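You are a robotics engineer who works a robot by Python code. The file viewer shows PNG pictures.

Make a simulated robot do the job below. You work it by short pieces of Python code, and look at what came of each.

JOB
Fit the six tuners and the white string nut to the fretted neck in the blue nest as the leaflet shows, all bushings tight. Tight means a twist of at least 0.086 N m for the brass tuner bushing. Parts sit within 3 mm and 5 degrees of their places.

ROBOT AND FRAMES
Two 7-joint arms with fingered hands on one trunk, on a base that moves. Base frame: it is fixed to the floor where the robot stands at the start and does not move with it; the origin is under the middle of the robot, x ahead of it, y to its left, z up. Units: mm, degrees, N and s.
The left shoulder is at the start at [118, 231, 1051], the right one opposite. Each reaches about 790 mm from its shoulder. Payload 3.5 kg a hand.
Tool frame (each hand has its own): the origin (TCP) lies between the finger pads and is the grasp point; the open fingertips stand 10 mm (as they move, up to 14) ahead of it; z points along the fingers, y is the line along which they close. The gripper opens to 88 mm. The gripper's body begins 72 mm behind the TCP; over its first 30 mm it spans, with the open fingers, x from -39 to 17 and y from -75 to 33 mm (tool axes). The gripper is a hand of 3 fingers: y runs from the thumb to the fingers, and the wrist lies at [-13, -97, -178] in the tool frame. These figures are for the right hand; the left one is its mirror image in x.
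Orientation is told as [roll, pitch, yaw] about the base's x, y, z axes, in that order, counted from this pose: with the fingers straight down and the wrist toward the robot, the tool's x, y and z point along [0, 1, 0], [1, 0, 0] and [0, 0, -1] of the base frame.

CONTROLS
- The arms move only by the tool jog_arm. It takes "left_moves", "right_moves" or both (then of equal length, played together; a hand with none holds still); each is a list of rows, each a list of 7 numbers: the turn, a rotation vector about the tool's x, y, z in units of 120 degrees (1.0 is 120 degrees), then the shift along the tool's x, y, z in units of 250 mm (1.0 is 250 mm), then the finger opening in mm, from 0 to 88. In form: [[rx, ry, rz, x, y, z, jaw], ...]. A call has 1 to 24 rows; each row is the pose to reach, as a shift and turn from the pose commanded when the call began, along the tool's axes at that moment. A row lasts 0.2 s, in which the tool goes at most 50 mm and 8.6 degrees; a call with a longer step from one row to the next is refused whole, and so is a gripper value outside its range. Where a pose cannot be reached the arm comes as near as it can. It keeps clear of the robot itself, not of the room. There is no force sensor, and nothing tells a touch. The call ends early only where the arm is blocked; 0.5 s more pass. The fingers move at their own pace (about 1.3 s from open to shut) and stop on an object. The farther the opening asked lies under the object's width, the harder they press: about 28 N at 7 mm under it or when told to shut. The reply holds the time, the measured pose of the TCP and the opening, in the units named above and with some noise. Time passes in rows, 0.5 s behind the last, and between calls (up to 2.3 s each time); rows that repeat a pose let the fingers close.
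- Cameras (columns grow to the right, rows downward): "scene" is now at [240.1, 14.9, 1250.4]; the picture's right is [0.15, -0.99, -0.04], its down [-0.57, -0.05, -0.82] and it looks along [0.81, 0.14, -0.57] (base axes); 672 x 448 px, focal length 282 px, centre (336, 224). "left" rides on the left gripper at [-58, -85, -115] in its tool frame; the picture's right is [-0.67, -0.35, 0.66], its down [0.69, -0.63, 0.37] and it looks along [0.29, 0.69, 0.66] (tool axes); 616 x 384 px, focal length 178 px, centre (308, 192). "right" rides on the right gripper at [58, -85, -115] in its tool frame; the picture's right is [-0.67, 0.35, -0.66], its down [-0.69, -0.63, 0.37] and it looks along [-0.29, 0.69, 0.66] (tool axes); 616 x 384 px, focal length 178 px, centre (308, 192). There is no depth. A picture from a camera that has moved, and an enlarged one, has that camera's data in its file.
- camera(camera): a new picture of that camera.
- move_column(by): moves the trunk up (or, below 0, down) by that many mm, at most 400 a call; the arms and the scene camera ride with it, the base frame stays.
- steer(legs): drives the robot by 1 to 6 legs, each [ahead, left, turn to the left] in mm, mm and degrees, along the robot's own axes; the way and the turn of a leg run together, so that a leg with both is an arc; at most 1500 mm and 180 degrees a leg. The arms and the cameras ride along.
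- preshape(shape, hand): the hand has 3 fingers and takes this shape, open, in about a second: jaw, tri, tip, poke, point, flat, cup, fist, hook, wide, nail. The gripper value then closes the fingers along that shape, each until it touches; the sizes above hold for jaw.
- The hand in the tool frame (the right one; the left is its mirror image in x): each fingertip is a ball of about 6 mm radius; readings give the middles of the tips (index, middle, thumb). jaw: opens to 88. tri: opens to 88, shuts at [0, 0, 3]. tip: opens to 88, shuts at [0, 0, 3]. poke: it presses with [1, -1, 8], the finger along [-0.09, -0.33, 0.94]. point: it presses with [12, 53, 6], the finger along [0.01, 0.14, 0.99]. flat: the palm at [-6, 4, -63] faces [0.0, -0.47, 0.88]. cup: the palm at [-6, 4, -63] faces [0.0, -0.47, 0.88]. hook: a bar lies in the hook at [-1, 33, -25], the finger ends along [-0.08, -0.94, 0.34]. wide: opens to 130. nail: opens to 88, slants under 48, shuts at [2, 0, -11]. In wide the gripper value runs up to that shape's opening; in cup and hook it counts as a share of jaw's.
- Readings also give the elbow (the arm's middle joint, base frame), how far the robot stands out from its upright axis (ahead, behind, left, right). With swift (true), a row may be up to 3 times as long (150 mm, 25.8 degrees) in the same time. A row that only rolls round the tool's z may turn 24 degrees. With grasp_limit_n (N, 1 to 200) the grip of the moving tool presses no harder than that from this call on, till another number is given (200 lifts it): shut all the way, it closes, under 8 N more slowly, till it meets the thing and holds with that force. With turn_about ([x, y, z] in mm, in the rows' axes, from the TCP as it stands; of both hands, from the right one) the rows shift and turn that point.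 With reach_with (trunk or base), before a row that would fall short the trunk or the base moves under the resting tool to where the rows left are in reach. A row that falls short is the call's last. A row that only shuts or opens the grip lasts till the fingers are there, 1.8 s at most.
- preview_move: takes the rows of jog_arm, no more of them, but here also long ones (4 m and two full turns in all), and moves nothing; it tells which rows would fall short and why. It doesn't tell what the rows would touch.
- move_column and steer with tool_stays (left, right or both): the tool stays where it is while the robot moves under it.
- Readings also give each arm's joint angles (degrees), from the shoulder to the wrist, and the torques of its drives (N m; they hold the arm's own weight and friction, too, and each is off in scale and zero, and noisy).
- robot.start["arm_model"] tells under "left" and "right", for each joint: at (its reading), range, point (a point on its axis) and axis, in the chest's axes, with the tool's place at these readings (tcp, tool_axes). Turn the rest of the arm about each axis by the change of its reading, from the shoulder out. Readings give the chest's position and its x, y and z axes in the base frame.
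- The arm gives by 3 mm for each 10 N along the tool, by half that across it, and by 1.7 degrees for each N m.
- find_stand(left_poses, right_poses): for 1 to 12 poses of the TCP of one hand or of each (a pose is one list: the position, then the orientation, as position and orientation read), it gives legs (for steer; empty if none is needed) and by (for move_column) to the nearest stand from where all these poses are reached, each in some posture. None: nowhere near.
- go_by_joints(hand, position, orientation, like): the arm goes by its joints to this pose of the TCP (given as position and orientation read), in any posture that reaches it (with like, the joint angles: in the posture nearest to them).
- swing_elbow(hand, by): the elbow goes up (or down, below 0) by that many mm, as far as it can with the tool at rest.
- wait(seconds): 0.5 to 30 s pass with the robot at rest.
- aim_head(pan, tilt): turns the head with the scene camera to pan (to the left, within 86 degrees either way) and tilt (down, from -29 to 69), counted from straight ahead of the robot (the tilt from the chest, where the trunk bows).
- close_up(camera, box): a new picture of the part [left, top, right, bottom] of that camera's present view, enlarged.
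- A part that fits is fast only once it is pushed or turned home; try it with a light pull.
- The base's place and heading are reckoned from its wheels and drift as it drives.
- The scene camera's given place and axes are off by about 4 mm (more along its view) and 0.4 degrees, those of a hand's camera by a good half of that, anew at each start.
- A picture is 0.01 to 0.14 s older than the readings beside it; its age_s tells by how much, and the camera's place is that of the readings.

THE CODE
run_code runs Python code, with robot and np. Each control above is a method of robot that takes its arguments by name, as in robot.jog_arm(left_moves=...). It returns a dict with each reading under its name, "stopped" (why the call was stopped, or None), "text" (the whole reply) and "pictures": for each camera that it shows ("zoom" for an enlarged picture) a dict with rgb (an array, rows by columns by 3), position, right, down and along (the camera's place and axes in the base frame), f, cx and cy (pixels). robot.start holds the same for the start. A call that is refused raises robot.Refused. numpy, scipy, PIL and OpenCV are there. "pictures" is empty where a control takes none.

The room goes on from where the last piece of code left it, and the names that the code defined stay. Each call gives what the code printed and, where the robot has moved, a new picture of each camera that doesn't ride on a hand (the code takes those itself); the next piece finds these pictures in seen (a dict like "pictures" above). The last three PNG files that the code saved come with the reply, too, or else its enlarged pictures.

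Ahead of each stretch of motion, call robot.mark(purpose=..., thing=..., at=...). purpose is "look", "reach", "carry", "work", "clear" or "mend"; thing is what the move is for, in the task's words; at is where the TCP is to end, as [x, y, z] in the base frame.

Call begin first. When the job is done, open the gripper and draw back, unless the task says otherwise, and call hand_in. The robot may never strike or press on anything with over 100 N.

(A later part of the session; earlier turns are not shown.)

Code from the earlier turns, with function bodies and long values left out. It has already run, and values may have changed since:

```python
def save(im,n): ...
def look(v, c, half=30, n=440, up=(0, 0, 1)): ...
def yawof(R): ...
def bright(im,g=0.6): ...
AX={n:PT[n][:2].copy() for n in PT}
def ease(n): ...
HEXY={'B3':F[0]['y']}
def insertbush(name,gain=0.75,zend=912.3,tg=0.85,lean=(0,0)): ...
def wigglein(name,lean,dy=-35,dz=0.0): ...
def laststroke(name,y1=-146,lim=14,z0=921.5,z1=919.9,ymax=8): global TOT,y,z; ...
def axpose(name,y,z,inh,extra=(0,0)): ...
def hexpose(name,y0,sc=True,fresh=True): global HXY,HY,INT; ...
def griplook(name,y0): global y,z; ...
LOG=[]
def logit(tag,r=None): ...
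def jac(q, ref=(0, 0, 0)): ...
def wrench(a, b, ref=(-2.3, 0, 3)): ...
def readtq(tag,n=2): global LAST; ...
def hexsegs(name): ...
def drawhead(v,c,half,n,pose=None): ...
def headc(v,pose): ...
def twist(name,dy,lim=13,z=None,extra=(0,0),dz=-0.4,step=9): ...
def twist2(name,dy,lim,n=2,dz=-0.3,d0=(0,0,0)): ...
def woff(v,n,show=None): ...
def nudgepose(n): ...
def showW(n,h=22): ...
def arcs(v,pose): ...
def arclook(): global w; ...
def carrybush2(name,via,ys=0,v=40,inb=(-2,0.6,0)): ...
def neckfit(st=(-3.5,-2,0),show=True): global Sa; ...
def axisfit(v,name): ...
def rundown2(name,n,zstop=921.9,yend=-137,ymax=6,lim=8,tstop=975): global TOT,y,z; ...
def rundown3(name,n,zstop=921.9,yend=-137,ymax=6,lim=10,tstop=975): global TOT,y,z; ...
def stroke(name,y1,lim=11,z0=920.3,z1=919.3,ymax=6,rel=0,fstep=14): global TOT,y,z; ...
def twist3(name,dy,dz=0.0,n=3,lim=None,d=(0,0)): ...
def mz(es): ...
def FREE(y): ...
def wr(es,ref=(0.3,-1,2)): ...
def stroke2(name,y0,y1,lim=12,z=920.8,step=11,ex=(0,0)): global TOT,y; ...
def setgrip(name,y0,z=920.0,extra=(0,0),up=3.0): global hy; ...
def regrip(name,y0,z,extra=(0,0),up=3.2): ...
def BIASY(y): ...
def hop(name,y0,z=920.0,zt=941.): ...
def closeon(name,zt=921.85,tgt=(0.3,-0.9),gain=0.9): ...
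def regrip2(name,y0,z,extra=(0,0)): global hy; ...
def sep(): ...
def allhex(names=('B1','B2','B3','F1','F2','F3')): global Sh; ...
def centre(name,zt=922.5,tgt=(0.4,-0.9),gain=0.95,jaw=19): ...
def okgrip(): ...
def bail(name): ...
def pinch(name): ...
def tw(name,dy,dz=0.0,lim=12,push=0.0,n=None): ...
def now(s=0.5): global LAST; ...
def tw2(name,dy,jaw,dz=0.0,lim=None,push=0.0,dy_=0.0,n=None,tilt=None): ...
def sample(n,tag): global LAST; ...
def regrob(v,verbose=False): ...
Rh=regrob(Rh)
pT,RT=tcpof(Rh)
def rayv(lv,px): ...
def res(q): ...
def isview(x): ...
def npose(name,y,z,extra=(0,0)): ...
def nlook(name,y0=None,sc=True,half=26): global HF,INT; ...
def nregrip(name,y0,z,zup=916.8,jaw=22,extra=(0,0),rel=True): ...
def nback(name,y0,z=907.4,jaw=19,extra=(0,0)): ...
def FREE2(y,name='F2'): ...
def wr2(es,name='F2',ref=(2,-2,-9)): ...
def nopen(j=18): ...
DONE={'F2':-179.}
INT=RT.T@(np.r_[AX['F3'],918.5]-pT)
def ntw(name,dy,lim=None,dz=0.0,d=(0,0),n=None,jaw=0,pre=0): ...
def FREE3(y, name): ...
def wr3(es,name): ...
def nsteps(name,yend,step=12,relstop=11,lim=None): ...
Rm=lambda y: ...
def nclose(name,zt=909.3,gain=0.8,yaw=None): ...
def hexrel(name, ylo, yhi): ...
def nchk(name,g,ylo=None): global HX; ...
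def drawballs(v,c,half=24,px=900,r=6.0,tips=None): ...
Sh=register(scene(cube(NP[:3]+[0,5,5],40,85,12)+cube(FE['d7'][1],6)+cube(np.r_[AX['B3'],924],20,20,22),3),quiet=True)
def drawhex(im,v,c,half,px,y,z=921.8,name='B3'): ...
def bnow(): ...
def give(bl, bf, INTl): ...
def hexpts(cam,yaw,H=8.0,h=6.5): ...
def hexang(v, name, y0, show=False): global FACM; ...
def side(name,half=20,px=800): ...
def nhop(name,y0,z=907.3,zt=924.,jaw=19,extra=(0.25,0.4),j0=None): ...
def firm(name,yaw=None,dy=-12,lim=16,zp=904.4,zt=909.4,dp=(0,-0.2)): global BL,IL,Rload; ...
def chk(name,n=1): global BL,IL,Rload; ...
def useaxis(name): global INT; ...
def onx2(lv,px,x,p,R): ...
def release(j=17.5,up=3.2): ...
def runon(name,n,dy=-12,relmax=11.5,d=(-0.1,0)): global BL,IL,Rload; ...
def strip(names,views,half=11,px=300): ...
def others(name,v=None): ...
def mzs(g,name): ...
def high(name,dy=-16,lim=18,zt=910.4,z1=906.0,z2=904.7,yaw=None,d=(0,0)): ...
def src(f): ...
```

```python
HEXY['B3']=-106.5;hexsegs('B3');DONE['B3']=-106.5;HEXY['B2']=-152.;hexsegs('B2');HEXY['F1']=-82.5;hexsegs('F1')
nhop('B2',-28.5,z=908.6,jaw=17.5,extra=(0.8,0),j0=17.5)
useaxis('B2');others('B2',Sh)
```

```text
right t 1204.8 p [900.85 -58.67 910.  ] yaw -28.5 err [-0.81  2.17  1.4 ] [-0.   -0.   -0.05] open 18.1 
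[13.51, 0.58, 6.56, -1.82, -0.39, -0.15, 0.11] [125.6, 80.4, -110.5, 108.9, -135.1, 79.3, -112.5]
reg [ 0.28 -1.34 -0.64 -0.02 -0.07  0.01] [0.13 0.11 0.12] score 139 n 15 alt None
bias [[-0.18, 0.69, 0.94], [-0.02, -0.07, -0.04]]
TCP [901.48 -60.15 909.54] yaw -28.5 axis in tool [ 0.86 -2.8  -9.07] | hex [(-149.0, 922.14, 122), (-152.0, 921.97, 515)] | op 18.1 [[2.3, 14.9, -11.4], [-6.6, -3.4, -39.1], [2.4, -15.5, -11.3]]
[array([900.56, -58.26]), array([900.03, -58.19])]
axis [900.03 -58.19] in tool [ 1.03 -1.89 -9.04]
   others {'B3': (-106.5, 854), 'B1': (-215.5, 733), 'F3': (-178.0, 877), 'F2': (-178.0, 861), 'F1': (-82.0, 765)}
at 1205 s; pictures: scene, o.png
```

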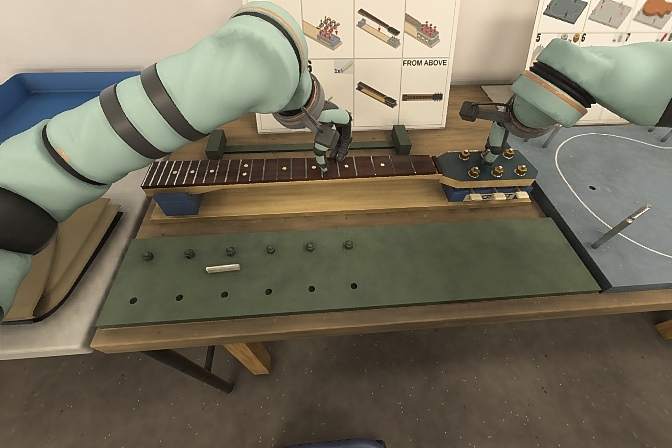

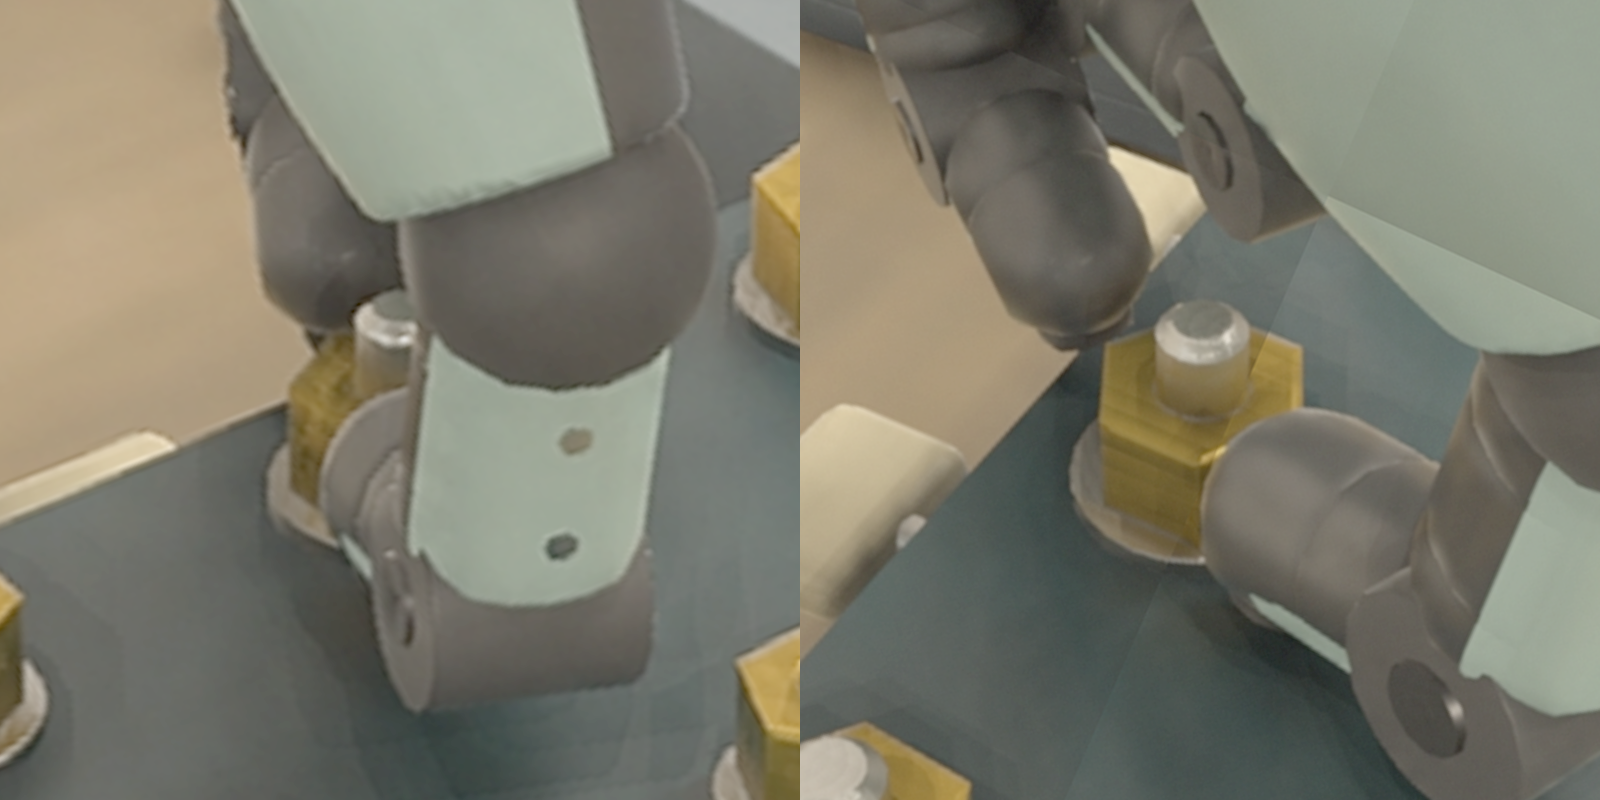

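```python
INT[:2]=[1.3,-1.9]
high('B2',dy=-17,zt=pT[2]+0.1,z2=904.5)
```

```text
right t 1206.3 p [900.05 -62.49 911.2 ] yaw -28.5 err [-1.26 -1.02  2.52] [ 0.14  0.04 -0.05] open 9.6 
   closed [[2.7, 9.5, -11.3], [-6.7, -2.7, -45.0], [2.4, -12.7, -12.4]] sep 22.2 OK
right t 1206.8 p [900.11 -62.28 910.7 ] yaw -29.1 err [-1.16 -0.8   4.7 ] [ 0.17 -0.1   0.36] open 9.7 
    [[2.7, 9.5, -11.3], [1.8, -11.8, -12.0]] sep 21.3 [10.23, -0.98, 5.13, -0.75, 0.37, -0.14, -0.04]
right t 1208.0 p [899.42 -60.27 909.7 ] yaw -46.4 err [-1.2   1.11  5.2 ] [ 0.28 -0.15  0.16] open 8.0 
    [[3.9, 8.7, -11.2], [0.0, -12.5, -12.5]] sep 21.2 [9.62, -0.92, 3.91, 0.55, 1.06, 0.43, 0.02]
B2 nhold mean [ 9.62  -0.875  3.8    0.48   1.13   0.445  0.02 ] sd [0.    0.064 0.156 0.099 0.099 0.021 0.   ]
    [[3.9, 8.7, -11.2], [0.0, -12.5, -12.5]] sep 21.2 op 8.0 z [899.4 -60.3 909.7]
   Mz each [0.18 0.19] corrected 0.177 F [-0.8 -3.9  9.4] idx x 3.9 th x 0.0
reg [ 0.46 -1.04  0.45  0.01 -0.04  0.03] [0.17 0.12 0.11] score 118 n 15 alt None
bias [[-0.44, -0.64, 5.04], [0.29, -0.19, 0.19]]
TCP [900.19 -62.03 909.54] yaw -46.3 axis in tool [ 2.15 -3.4  -9.07] | hex [(-32.49999999999999, 921.58, 374)] | op 8.0 [[3.9, 8.7, -11.2], [-7.6, -2.0, -49.5], [0.0, -12.5, -12.5]]
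   ==> hex -32.0 (score 395) rel 14.3 wrench [-0.796 -3.936  9.422  0.185] tips x 3.9 0.0 sep 21.2 TCP z 909.54 gauge 0.075
   others {'B3': (-104.5, 822), 'B1': (-215.5, 768), 'F3': (-177.5, 874), 'F2': (-177.0, 857), 'F1': (-81.5, 842)}
at 1208 s; pictures: scene, o.png
```

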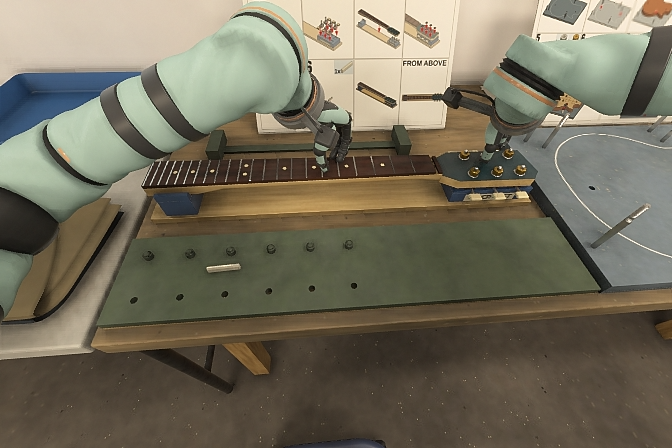

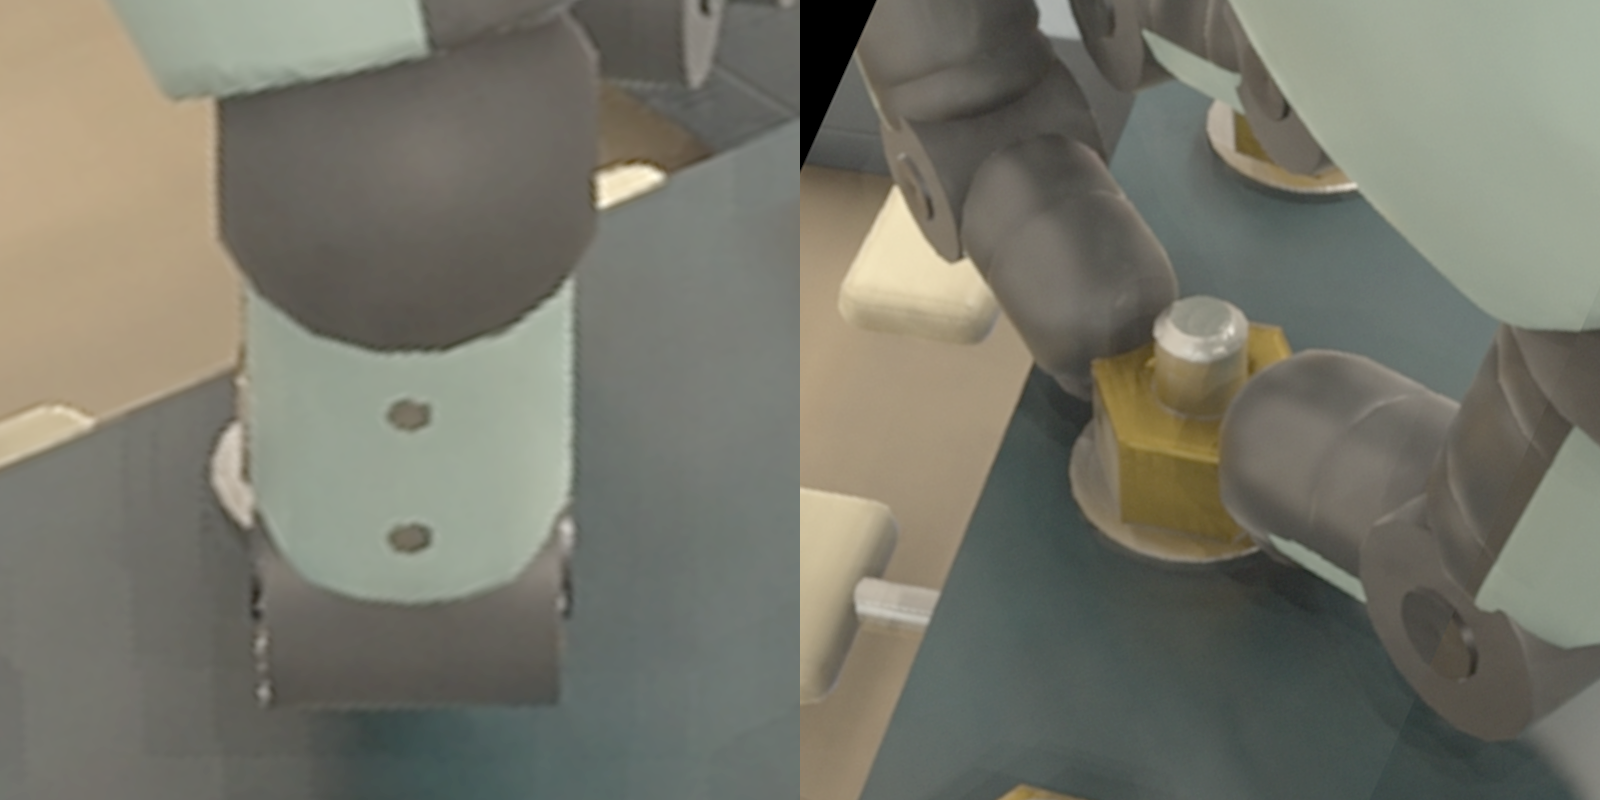

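```python
ntw('B2',-7,n=1,d=(-0.1,0))
chk('B2',1);others('B2')
```

```text
right t 1209.0 p [899.45 -59.86 909.9 ] yaw -53.1 err [-0.84  1.47  5.4 ] [ 0.06 -0.08  0.35] open 7.9 
    [[4.2, 8.3, -10.2], [-1.8, -12.3, -12.7]] sep 20.6 [9.46, -0.39, 3.01, -0.05, 1.15, 0.73, 0.03]
B2 nhold mean [ 9.405 -0.145  3.19   0.115  1.18   0.76   0.02 ] sd [0.078 0.346 0.255 0.233 0.042 0.042 0.014]
    [[4.2, 8.3, -10.2], [-1.1, -12.2, -12.1]] sep 20.5 op 7.9 z [899.3 -59.9 909.9]
   Mz each [0.24 0.24] corrected 0.212 F [-2.8 -2.9  9.9] idx x 4.2 th x -1.5
reg [ 0.07 -1.24  0.06 -0.05 -0.06 -0.  ] [0.16 0.14 0.12] score 113 n 15 alt None
bias [[-0.29, -0.31, 5.23], [0.01, -0.14, 0.35]]
TCP [900.   -61.63 909.73] yaw -53.2 axis in tool [ 1.58 -3.18 -8.89] | hex [(-33.0, 921.56, 370)] | op 7.9 [[4.2, 8.3, -10.2], [-7.6, -2.0, -49.5], [-1.1, -12.2, -12.1]]
   ==> hex -33.0 (score 370) rel 20.2 wrench [-2.801 -2.919  9.933  0.241] tips x 4.2 -1.1 sep 20.5 TCP z 909.73 gauge 0.131
   others {'B3': (-105.0, 813), 'B1': (-214.0, 777), 'F3': (-178.5, 897), 'F2': (-178.0, 864), 'F1': (-82.0, 846)}
at 1209 s; pictures: scene, o.png
```

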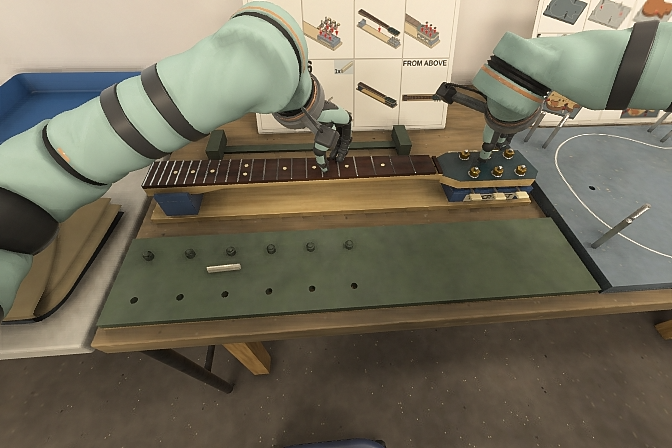

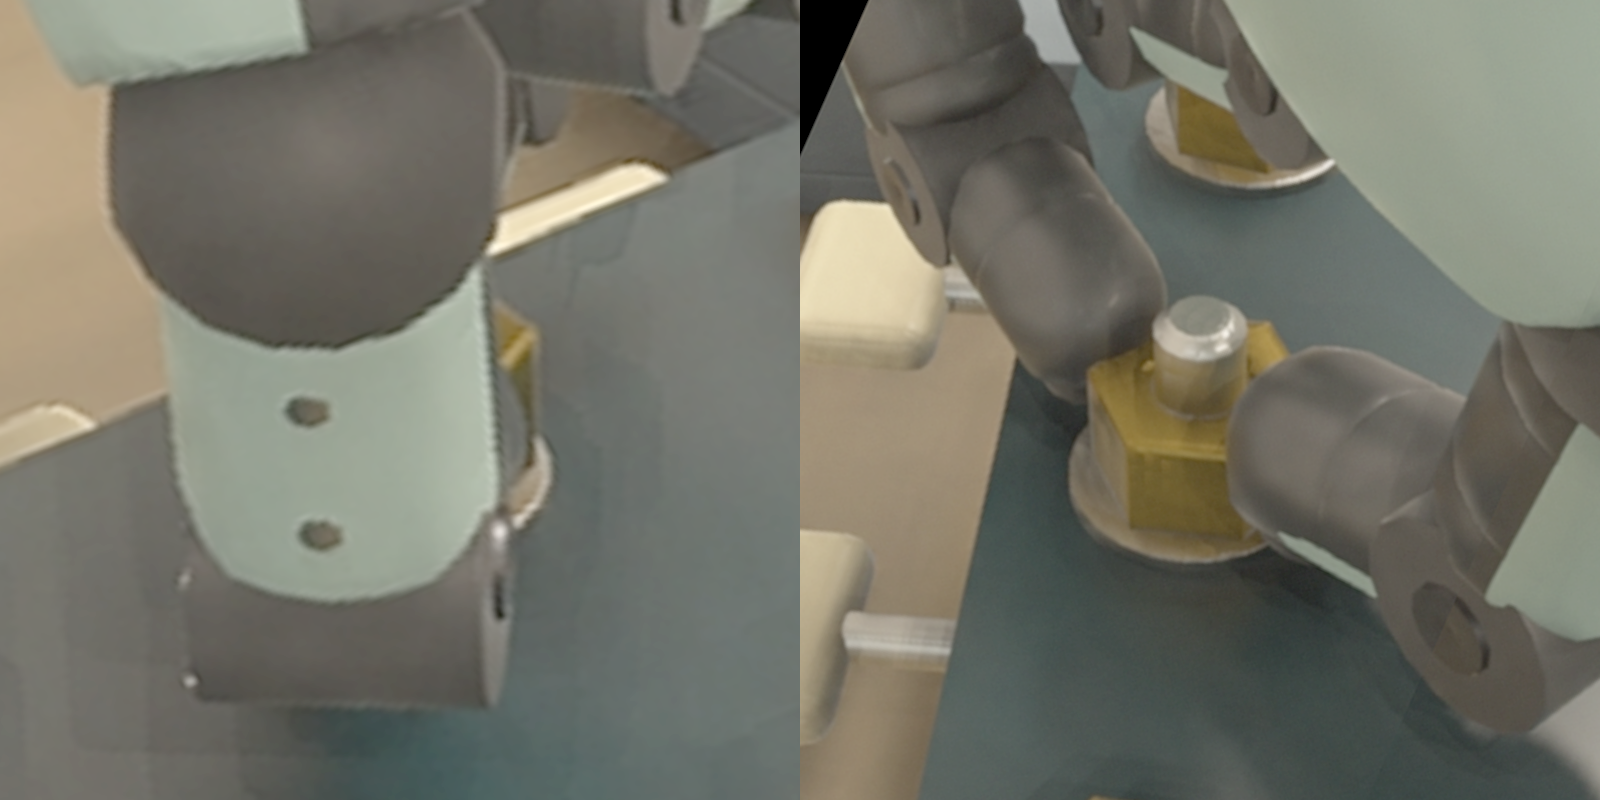

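```python
release(17.5,4.2);nlook('B2',-33);others('B2',Sh);print(hexang(Rh,'B2',-33));print(wr3(LOG[-1:],'B2'))
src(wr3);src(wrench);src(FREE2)
```

```text
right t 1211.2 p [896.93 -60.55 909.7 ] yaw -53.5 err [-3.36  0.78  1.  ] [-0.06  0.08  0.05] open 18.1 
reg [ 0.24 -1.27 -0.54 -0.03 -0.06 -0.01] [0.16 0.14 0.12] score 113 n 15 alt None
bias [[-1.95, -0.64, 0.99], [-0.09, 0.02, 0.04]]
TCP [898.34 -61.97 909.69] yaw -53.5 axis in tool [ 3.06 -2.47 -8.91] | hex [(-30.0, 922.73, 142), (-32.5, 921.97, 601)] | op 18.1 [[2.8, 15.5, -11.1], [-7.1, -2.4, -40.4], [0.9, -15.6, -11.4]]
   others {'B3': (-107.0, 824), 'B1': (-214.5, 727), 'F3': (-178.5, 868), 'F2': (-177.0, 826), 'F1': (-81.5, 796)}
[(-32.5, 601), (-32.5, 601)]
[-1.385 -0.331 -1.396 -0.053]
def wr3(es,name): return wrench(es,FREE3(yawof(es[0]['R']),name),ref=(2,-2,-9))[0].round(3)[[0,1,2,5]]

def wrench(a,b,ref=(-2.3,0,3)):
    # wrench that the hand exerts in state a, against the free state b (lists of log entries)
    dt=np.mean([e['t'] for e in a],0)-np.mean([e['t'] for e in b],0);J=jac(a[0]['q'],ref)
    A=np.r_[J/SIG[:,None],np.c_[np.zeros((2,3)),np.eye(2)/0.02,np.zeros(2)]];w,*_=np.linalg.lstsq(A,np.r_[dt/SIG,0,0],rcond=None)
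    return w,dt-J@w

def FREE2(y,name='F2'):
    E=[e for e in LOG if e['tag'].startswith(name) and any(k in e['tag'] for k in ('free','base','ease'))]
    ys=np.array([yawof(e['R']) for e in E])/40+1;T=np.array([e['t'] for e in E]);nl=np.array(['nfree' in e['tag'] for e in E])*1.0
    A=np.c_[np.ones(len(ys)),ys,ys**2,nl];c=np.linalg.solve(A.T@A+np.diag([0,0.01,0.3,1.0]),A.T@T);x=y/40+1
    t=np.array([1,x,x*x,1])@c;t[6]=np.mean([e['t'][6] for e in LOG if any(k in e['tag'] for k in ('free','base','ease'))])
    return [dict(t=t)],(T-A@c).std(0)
at 1211 s; pictures: scene, o.png
```

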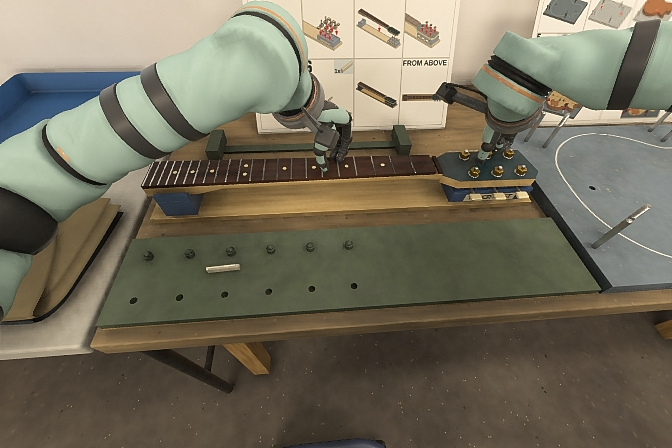

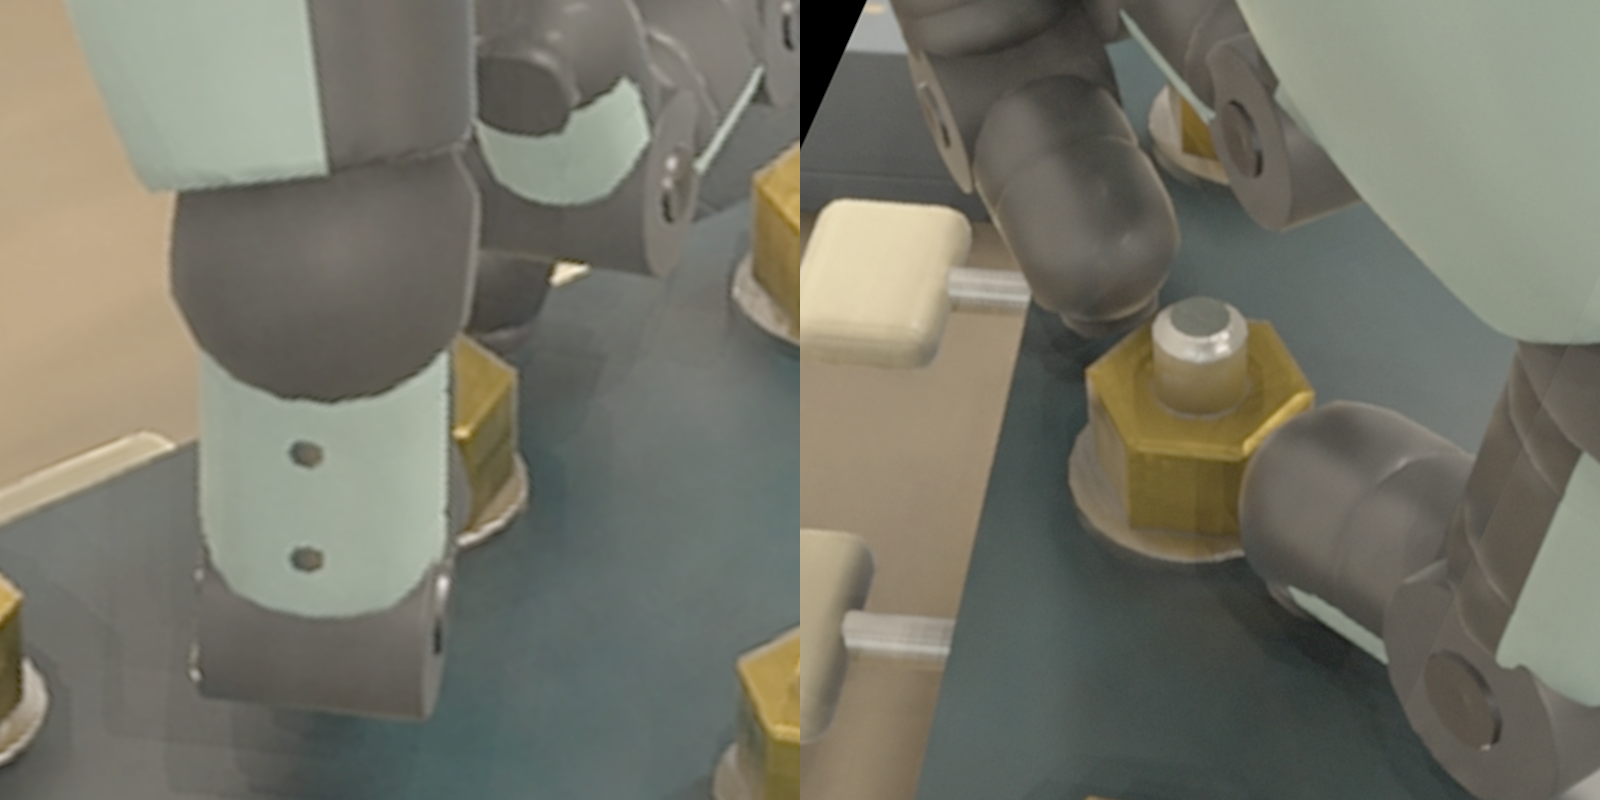

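```python
print(len(LOG))
last=None;acc=[]
def flush():
    if acc:
        A=np.array([a[1] for a in acc]);e=acc[-1][0];T=np.mean([a[0]['tips'] for a in acc],0)
        print(acc[0][2],e['tag'][:2],'yaw %5.1f z %.1f n %d'%(yawof(e['R']),e['p'][2],len(acc)),'F',A[:,:3].mean(0).round(1),'Mz %.2f corr %.2f'%(A[:,3].mean(),(A[:,3]+0.01*A[:,0]).mean()),'dx %.1f sep %.1f op %.1f'%(T[0,0]-T[2,0],T[0,1]-T[2,1],e['op']))
for i,e in enumerate(LOG):
    if i<96: continue
    if not any(k in e['tag'] for k in ('ntwist','nhold')): 
        flush();acc=[];last=None
        if 'ngrip' in e['tag']: print('--')
        continue
    key=(e['tag'][:2],round(yawof(e['R']),1))
    if key!=last: flush();acc=[];last=key
    acc.append((e,wr3([e],e['tag'][:2]),i))
flush()
save(np.zeros((20,20,3),np.uint8),'o.png')
```

```text
4 sep 22.0 op 9.3
168 F3 yaw -30.5 z 904.4 n 1 F [1.5 1.1 5.9] Mz -0.00 corr 0.01 dx 2.3 sep 20.4 op 8.6
169 F3 yaw -42.0 z 904.4 n 1 F [-0.7 -3.2  4.4] Mz 0.17 corr 0.16 dx 3.0 sep 19.6 op 7.7
170 F3 yaw -53.5 z 904.4 n 1 F [-8.2 -4.9  5.6] Mz 0.16 corr 0.08 dx 1.5 sep 19.0 op 6.2
171 F3 yaw -64.0 z 904.4 n 1 F [-6.4 -0.5 12.8] Mz 0.03 corr -0.04 dx 2.9 sep 8.0 op 3.9
--
174 F3 yaw -42.0 z 903.8 n 1 F [0.  0.2 5.9] Mz 0.04 corr 0.04 dx 0.7 sep 21.9 op 10.8
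175 F3 yaw -54.0 z 903.8 n 3 F [-4.3 -1.1  3.7] Mz 0.09 corr 0.05 dx 3.5 sep 22.2 op 9.0
178 F3 yaw -60.0 z 903.8 n 4 F [-7.4 -4.1  5.5] Mz 0.13 corr 0.05 dx 2.7 sep 18.0 op 6.1
--
184 F3 yaw -45.0 z 903.4 n 1 F [3.1 0.  6.7] Mz 0.01 corr 0.04 dx 1.1 sep 20.7 op 9.3
185 F3 yaw -58.0 z 903.4 n 3 F [-0.6 -1.4  3.9] Mz -0.05 corr -0.06 dx 3.0 sep 18.9 op 6.0
--
190 B3 yaw  11.0 z 904.3 n 1 F [ 2.7 -3.3  5.6] Mz 0.03 corr 0.06 dx 0.2 sep 21.2 op 10.1
191 B3 yaw  -3.0 z 904.3 n 3 F [-2.7 -0.1  4.8] Mz 0.03 corr 0.00 dx 2.6 sep 20.6 op 7.6
194 B3 yaw -21.0 z 904.3 n 3 F [ 0.1 -0.4  7.2] Mz 0.06 corr 0.06 dx 2.1 sep 20.8 op 8.2
197 B3 yaw -37.0 z 904.6 n 3 F [-4.4 -2.6  3.2] Mz 0.13 corr 0.09 dx 2.3 sep 17.5 op 6.5
--
203 B3 yaw -27.5 z 904.9 n 1 F [ 1.1 -2.9  6.9] Mz 0.01 corr 0.02 dx 1.2 sep 21.7 op 8.5
204 B3 yaw -43.5 z 904.9 n 2 F [ 1.  -1.1  6.5] Mz 0.07 corr 0.08 dx 3.9 sep 18.3 op 6.6
--
209 B3 yaw -27.5 z 904.0 n 1 F [-1.2 -3.5  6.5] Mz -0.01 corr -0.02 dx 1.8 sep 21.4 op 8.6
210 B3 yaw -38.5 z 904.0 n 2 F [-5.1 -5.9 10.4] Mz 0.17 corr 0.12 dx 1.5 sep 15.9 op 6.3
--
215 B3 yaw -29.0 z 905.0 n 1 F [ 3.3 -1.3  8. ] Mz 0.04 corr 0.07 dx 0.8 sep 21.5 op 8.7
216 B3 yaw -39.0 z 905.0 n 1 F [5.2 0.2 8.7] Mz -0.06 corr -0.00 dx 4.2 sep 20.8 op 7.8
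217 B3 yaw -45.0 z 905.0 n 1 F [ 0.6 -1.7  7.2] Mz 0.11 corr 0.11 dx 5.0 sep 20.1 op 7.7
218 B3 yaw -48.0 z 905.0 n 1 F [-4.6 -3.   6.6] Mz 0.11 corr 0.07 dx -1.0 sep 18.2 op 7.0
--
222 B3 yaw -43.0 z 905.0 n 1 F [-0.5 -4.   5.7] Mz -0.00 corr -0.01 dx 0.5 sep 21.0 op 8.8
223 B3 yaw -54.0 z 905.0 n 4 F [ 0.1 -1.7  8. ] Mz 0.04 corr 0.05 dx 3.6 sep 19.3 op 5.7
227 B3 yaw -60.0 z 905.0 n 4 F [-11.3  -3.4   8.2] Mz 0.11 corr -0.01 dx -0.8 sep 17.9 op 5.6
--
234 B3 yaw  10.5 z 904.4 n 1 F [ 2.7 -6.3  4.7] Mz 0.01 corr 0.04 dx -0.7 sep 20.3 op 8.6
235 B3 yaw  -1.5 z 904.4 n 2 F [-3.  -6.   3.6] Mz 0.14 corr 0.11 dx 3.8 sep 21.5 op 7.6
237 B3 yaw  -6.5 z 904.4 n 3 F [-4.8 -5.9  6. ] Mz 0.22 corr 0.17 dx 4.4 sep 21.3 op 7.6
--
243 F3 yaw  14.5 z 904.4 n 1 F [ 2.2 -3.6  5.4] Mz 0.05 corr 0.07 dx 1.8 sep 22.3 op 9.9
244 F3 yaw   2.5 z 904.4 n 2 F [ 2.  -3.9  7.3] Mz 0.11 corr 0.13 dx 5.1 sep 21.7 op 8.0
246 F3 yaw  -2.5 z 904.4 n 3 F [ 1.6 -3.7  6.7] Mz 0.15 corr 0.17 dx 6.5 sep 21.4 op 7.9
249 F3 yaw  -6.5 z 904.4 n 2 F [-0.3 -5.2  7.9] Mz 0.20 corr 0.20 dx 5.2 sep 21.5 op 7.9
--
254 B2 yaw -25.5 z 904.7 n 1 F [0.8 0.2 6.5] Mz -0.03 corr -0.02 dx 1.0 sep 23.2 op 8.8
255 B2 yaw -42.5 z 904.7 n 2 F [ 1.4 -1.8  8.2] Mz 0.02 corr 0.04 dx 4.4 sep 20.8 op 8.1
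257 B2 yaw -62.5 z 904.7 n 2 F [-0.1 -0.1  5.8] Mz 0.03 corr 0.03 dx 8.2 sep 17.5 op 5.5
--
262 B2 yaw -35.5 z 904.9 n 1 F [ 1.  -1.5  8.2] Mz 0.07 corr 0.08 dx 0.9 sep 21.7 op 8.5
263 B2 yaw -48.5 z 904.9 n 2 F [-0.5 -2.7  5.6] Mz 0.07 corr 0.06 dx 3.8 sep 21.3 op 8.1
265 B2 yaw -57.5 z 904.9 n 2 F [0.3 0.5 5.1] Mz 0.05 corr 0.05 dx 3.3 sep 21.0 op 8.0
267 B2 yaw -65.5 z 904.9 n 2 F [2.2 0.2 6.5] Mz 0.02 corr 0.05 dx 2.8 sep 20.6 op 8.0
--
272 B2 yaw  -2.0 z 904.8 n 1 F [ 1.7 -1.3  9.7] Mz -0.04 corr -0.03 dx 1.0 sep 19.0 op 8.4
273 B2 yaw -16.0 z 904.8 n 2 F [-1.3 -0.5  7.5] Mz 0.17 corr 0.16 dx 1.2 sep 19.8 op 6.2
275 B2 yaw -21.0 z 904.8 n 2 F [-3.  -4.2  7.2] Mz 0.08 corr 0.05 dx 1.8 sep 20.0 op 6.6
277 B2 yaw -29.0 z 904.8 n 2 F [-1.6 -0.3  7.7] Mz 0.08 corr 0.07 dx 1.8 sep 20.0 op 6.2
279 B2 yaw -41.0 z 904.8 n 2 F [5.1 1.3 9.5] Mz -0.00 corr 0.05 dx 2.0 sep 20.6 op 6.6
281 B2 yaw -49.0 z 904.8 n 2 F [-0.8 -0.1  7.9] Mz 0.16 corr 0.15 dx 2.3 sep 21.9 op 6.8
283 B2 yaw -54.0 z 904.8 n 3 F [-4.8 -1.1 -1.2] Mz 0.05 corr 0.00 dx 1.7 sep 15.6 op 6.2
--
289 B2 yaw  15.5 z 904.6 n 1 F [1.  0.8 9.8] Mz 0.07 corr 0.08 dx 1.9 sep 21.6 op 8.9
290 B2 yaw   3.5 z 904.6 n 2 F [-0.2 -0.8  6.7] Mz 0.10 corr 0.10 dx 4.0 sep 18.0 op 6.6
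292 B2 yaw  -0.5 z 904.6 n 2 F [-4.  -1.5  9.1] Mz 0.14 corr 0.10 dx 4.0 sep 18.0 op 6.6
--
297 B1 yaw -14.0 z 904.5 n 1 F [-0.2 -0.1  4.8] Mz 0.05 corr 0.05 dx 1.1 sep 21.6 op 9.5
298 B1 yaw -30.0 z 904.5 n 2 F [5.5 3.6 6.1] Mz 0.01 corr 0.06 dx 4.6 sep 20.6 op 7.9
300 B1 yaw -37.0 z 904.5 n 2 F [7.4 2.7 6.1] Mz -0.01 corr 0.06 dx 4.6 sep 20.6 op 7.9
302 B1 yaw -49.0 z 904.5 n 2 F [6.5 3.3 3.4] Mz -0.00 corr 0.06 dx 4.6 sep 20.6 op 7.6
304 B1 yaw -61.0 z 904.5 n 1 F [10.6  0.5  5.4] Mz 0.02 corr 0.12 dx 4.5 sep 19.5 op 7.7
305 B1 yaw -73.0 z 904.5 n 1 F [ 8.7 -0.6  6.7] Mz 0.08 corr 0.17 dx 4.5 sep 19.5 op 7.7
306 B1 yaw -81.0 z 904.5 n 2 F [ 7.2 -1.1  4.8] Mz 0.06 corr 0.13 dx 4.7 sep 19.8 op 7.7
308 B1 yaw -92.0 z 904.5 n 1 F [ 7.  -2.8  8.4] Mz 0.03 corr 0.10 dx 4.7 sep 20.0 op 7.5
--
311 B1 yaw -17.5 z 904.4 n 1 F [1.6 1.4 2.5] Mz 0.02 corr 0.04 dx 0.7 sep 21.9 op 8.8
312 B1 yaw -29.5 z 904.4 n 2 F [-1.1  0.5  1.6] Mz -0.08 corr -0.09 dx 2.8 sep 18.0 op 4.6
--
317 B1 yaw -12.0 z 906.0 n 1 F [ 0.6 -3.8  4.9] Mz 0.07 corr 0.07 dx 1.2 sep 23.4 op 8.9
318 B1 yaw -28.0 z 904.7 n 2 F [-0.8  0.1  7.9] Mz 0.13 corr 0.13 dx 3.1 sep 22.5 op 7.4
320 B1 yaw -34.0 z 904.7 n 2 F [-3.2 -3.4  7.5] Mz 0.18 corr 0.14 dx 2.7 sep 22.0 op 7.7
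322 B1 yaw -41.0 z 904.7 n 2 F [1.1 0.4 5. ] Mz 0.18 corr 0.20 dx 4.0 sep 22.5 op 7.4
324 B1 yaw -48.0 z 904.7 n 2 F [ 2.  -0.6  7.7] Mz 0.25 corr 0.27 dx 3.5 sep 22.3 op 8.1
--
329 F1 yaw   9.0 z 906.0 n 1 F [ 1.4 -0.7  7.4] Mz 0.08 corr 0.10 dx 1.2 sep 19.9 op 8.7
330 F1 yaw  -7.0 z 904.7 n 2 F [-1.7 -1.   9.9] Mz 0.11 corr 0.09 dx 1.8 sep 17.0 op 6.2
332 F1 yaw -14.0 z 904.7 n 2 F [-2.6 -0.2  8.8] Mz 0.18 corr 0.16 dx 1.8 sep 17.0 op 5.9
334 F1 yaw -21.0 z 904.7 n 2 F [-3.9 -2.9  8.7] Mz 0.16 corr 0.13 dx 2.9 sep 17.8 op 5.5
336 F1 yaw -29.0 z 904.7 n 2 F [-4.9 -1.2  8.4] Mz 0.23 corr 0.18 dx 2.9 sep 17.8 op 5.6
338 F1 yaw -36.0 z 904.7 n 2 F [-6.2 -1.7  7.6] Mz 0.24 corr 0.18 dx 2.9 sep 17.8 op 5.6
340 F1 yaw -44.0 z 904.7 n 2 F [-7.4 -1.9  7.7] Mz 0.26 corr 0.18 dx 3.9 sep 17.3 op 5.6
--
345 F2 yaw  14.5 z 906.0 n 1 F [ 1.9 -4.5  6. ] Mz 0.04 corr 0.06 dx 1.9 sep 21.8 op 8.8
346 F2 yaw  -1.5 z 904.7 n 2 F [-3.9 -4.4 10.5] Mz 0.23 corr 0.19 dx 3.4 sep 21.7 op 9.0
348 F2 yaw  -8.5 z 904.7 n 2 F [-4.9 -6.3  9.4] Mz 0.24 corr 0.19 dx 4.3 sep 21.1 op 9.0
350 F2 yaw -16.5 z 904.7 n 2 F [-5.  -4.8  8.7] Mz 0.31 corr 0.26 dx 4.3 sep 21.1 op 9.0
--
355 F3 yaw  14.5 z 906.0 n 1 F [ 1.5 -2.2  5.8] Mz 0.04 corr 0.06 dx 1.7 sep 22.6 op 8.4
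356 F3 yaw   0.5 z 904.7 n 2 F [-0.8 -5.3  7.3] Mz 0.20 corr 0.19 dx 2.3 sep 22.5 op 8.2
358 F3 yaw  -7.5 z 904.7 n 2 F [-6.  -3.2  8.9] Mz 0.05 corr -0.01 dx 3.3 sep 16.5 op 6.1
--
363 F3 yaw  10.5 z 906.0 n 1 F [ 1.1 -2.2  6.5] Mz -0.06 corr -0.05 dx 1.1 sep 22.4 op 9.5
364 F3 yaw  -7.5 z 904.3 n 2 F [-2.4 -1.4 10.3] Mz 0.25 corr 0.22 dx 4.6 sep 22.6 op 8.3
366 F3 yaw -13.5 z 904.3 n 2 F [-3.6 -0.4 10.5] Mz 0.22 corr 0.19 dx 4.6 sep 22.6 op 8.4
--
371 B3 yaw -33.0 z 906.0 n 1 F [ 2.5 -1.2  8.2] Mz 0.04 corr 0.06 dx 0.7 sep 20.6 op 9.6
372 B3 yaw -51.0 z 904.5 n 2 F [-2.4 -5.4 12.9] Mz 0.03 corr 0.01 dx 1.2 sep 13.7 op 5.7
--
377 B3 yaw -37.0 z 906.0 n 1 F [-0.4 -2.6  6.6] Mz -0.08 corr -0.09 dx 2.4 sep 21.6 op 8.7
378 B3 yaw -54.0 z 904.5 n 2 F [ 0.7 -3.6 11.7] Mz 0.15 corr 0.16 dx 3.1 sep 19.2 op 7.0
380 B3 yaw -60.0 z 904.3 n 2 F [-4.8 -3.6  9.5] Mz 0.19 corr 0.15 dx 3.0 sep 19.8 op 6.5
382 B3 yaw -66.0 z 904.3 n 2 F [-3.9 -1.9  9.5] Mz 0.26 corr 0.22 dx 3.9 sep 19.2 op 6.3
--
387 B2 yaw -29.5 z 906.0 n 1 F [ 1.4 -0.8  6.9] Mz -0.03 corr -0.02 dx 0.9 sep 21.3 op 9.7
388 B2 yaw -46.5 z 904.5 n 2 F [-0.8 -3.9  9.4] Mz 0.18 corr 0.18 dx 3.9 sep 21.2 op 8.0
390 B2 yaw -53.5 z 904.5 n 2 F [-2.8 -2.9  9.9] Mz 0.24 corr 0.21 dx 5.7 sep 20.6 op 7.9
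at 1211 s; pictures: o.png
```

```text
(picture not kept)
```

```python
HEXY['B2']=-152.5;hexsegs('B2');DONE['B2']=-152.5
nhop('B3',14.5,z=908.7,jaw=17.0,extra=(0.8,0),j0=17.0)
useaxis('B3');others('B3',Sh)
save(np.hstack([bright(look(Sh,np.r_[878,-99,921],42,900)['rgb'],0.55),bright(look(Rh,np.r_[AX['B3'],921],26,900)['rgb'],0.55)]),'o.png')
```

```text
right t 1214.0 p [902.   -98.67 909.7 ] yaw 14.7 err [-1.71  0.91  1.  ] [0.14 0.24 0.26] open 18.1 
[11.77, -0.6, 6.79, -1.57, -0.14, -0.3, 0.05] [128.6, 91.6, -119.3, 100.9, -93.7, 42.1, -171.7]
reg [0.53 0.1  0.48 0.05 0.14 0.04] [0.08 0.13 0.13] score 165 n 15 alt None
bias [[-0.48, 0.98, 1.21], [0.19, 0.38, 0.29]]
TCP [903.22 -98.61 909.91] yaw 14.8 axis in tool [ 1.78 -2.78 -8.66] | hex [(-105.5, 921.87, 526), (-105.5, 922.0, 562)] | op 18.1 [[2.0, 15.1, -10.3], [-7.1, -2.4, -40.4], [0.9, -15.6, -11.4]]
[array([899.97, -97.97]), array([899.73, -97.47])]
axis [899.73 -97.47] in tool [ 2.03 -2.84 -8.66]
   others {'B2': (-144.5, 191), 'B1': (-216.0, 776), 'F3': (-179.5, 644), 'F2': (-177.0, 757), 'F1': (-82.0, 873)}
at 1214 s; pictures: scene, o.png
```

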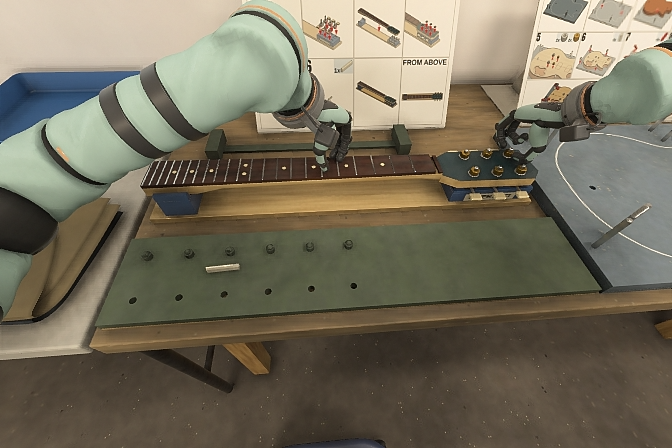

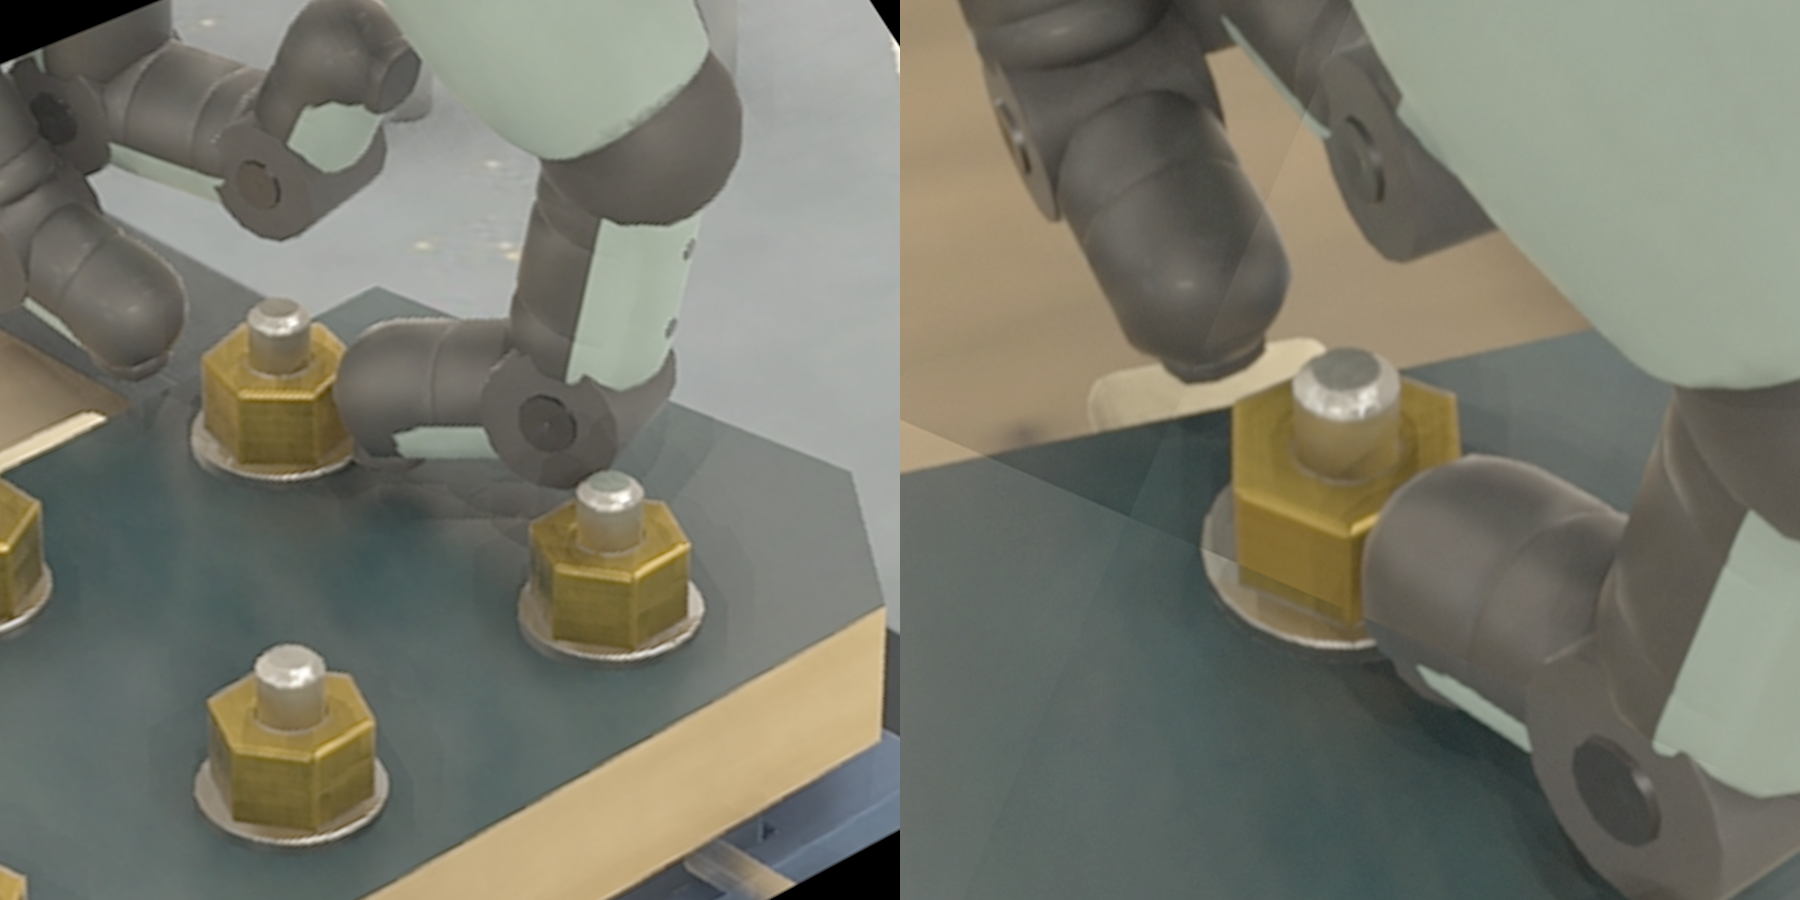

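```python
INT[:2]=[2.0,-2.4]
high('B3',dy=-16,zt=pT[2]+0.1,z2=904.4,yaw=13.8)
```

```text
right t 1215.5 p [902.5  -99.19 911.  ] yaw 13.8 err [-0.84  0.68  2.23] [0.24 0.27 0.06] open 7.5 
   closed [[3.4, 8.3, -9.8], [-7.5, -3.1, -44.5], [2.3, -12.7, -11.0]] sep 21.0 OK
right t 1216.0 p [902.17 -99.05 910.5 ] yaw 12.9 err [-1.14  0.87  4.5 ] [ 0.36 -0.23  0.06] open 7.6 
    [[3.4, 8.3, -9.8], [2.4, -12.9, -12.2]] sep 21.2 [8.55, -1.85, 3.93, 0.06, 0.33, 0.65, 0.03]
right t 1217.1 p [900.79 -97.68 910.6 ] yaw -2.6 err [-2.07  2.85  6.2 ] [ 0.08 -0.3   0.65] open 7.6 
    [[2.5, 8.5, -10.2], [-1.1, -12.9, -11.4]] sep 21.4 [7.01, -1.13, 2.38, -1.25, 0.0, 0.92, -0.02]
B3 nhold mean [ 7.14  -1.     2.545 -1.38  -0.005  0.87  -0.015] sd [0.184 0.184 0.233 0.184 0.007 0.071 0.007]
    [[2.5, 8.5, -10.2], [-1.1, -12.9, -11.4]] sep 21.4 op 7.6 z [900.8 -97.7 910.6]
   Mz each [0.17 0.17] corrected 0.143 F [-2.6 -1.7  9.3] idx x 2.5 th x -1.1
reg [ 0.94  0.13 -0.26  0.    0.11 -0.03] [0.1  0.14 0.11] score 153 n 15 alt None
bias [[-0.22, 2.66, 5.73], [0.1, 0.11, 0.52]]
TCP [902.65 -97.88 910.13] yaw -2.7 axis in tool [ 0.06 -2.53 -8.46] | hex [(13.300000000000002, 921.54, 373)] | op 7.6 [[2.5, 8.5, -10.2], [-6.3, -2.5, -50.1], [-1.1, -12.9, -11.4]]
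   ==> hex 13.3 (score 373) rel 16.0 wrench [-2.606 -1.683  9.309  0.169] tips x 2.5 -1.1 sep 21.4 TCP z 910.13 gauge 0.130
   others {'B2': (-152.5, 697), 'B1': (-214.5, 778), 'F3': (-178.0, 705), 'F2': (-176.0, 680), 'F1': (-81.0, 870)}
at 1218 s; pictures: scene, o.png
```

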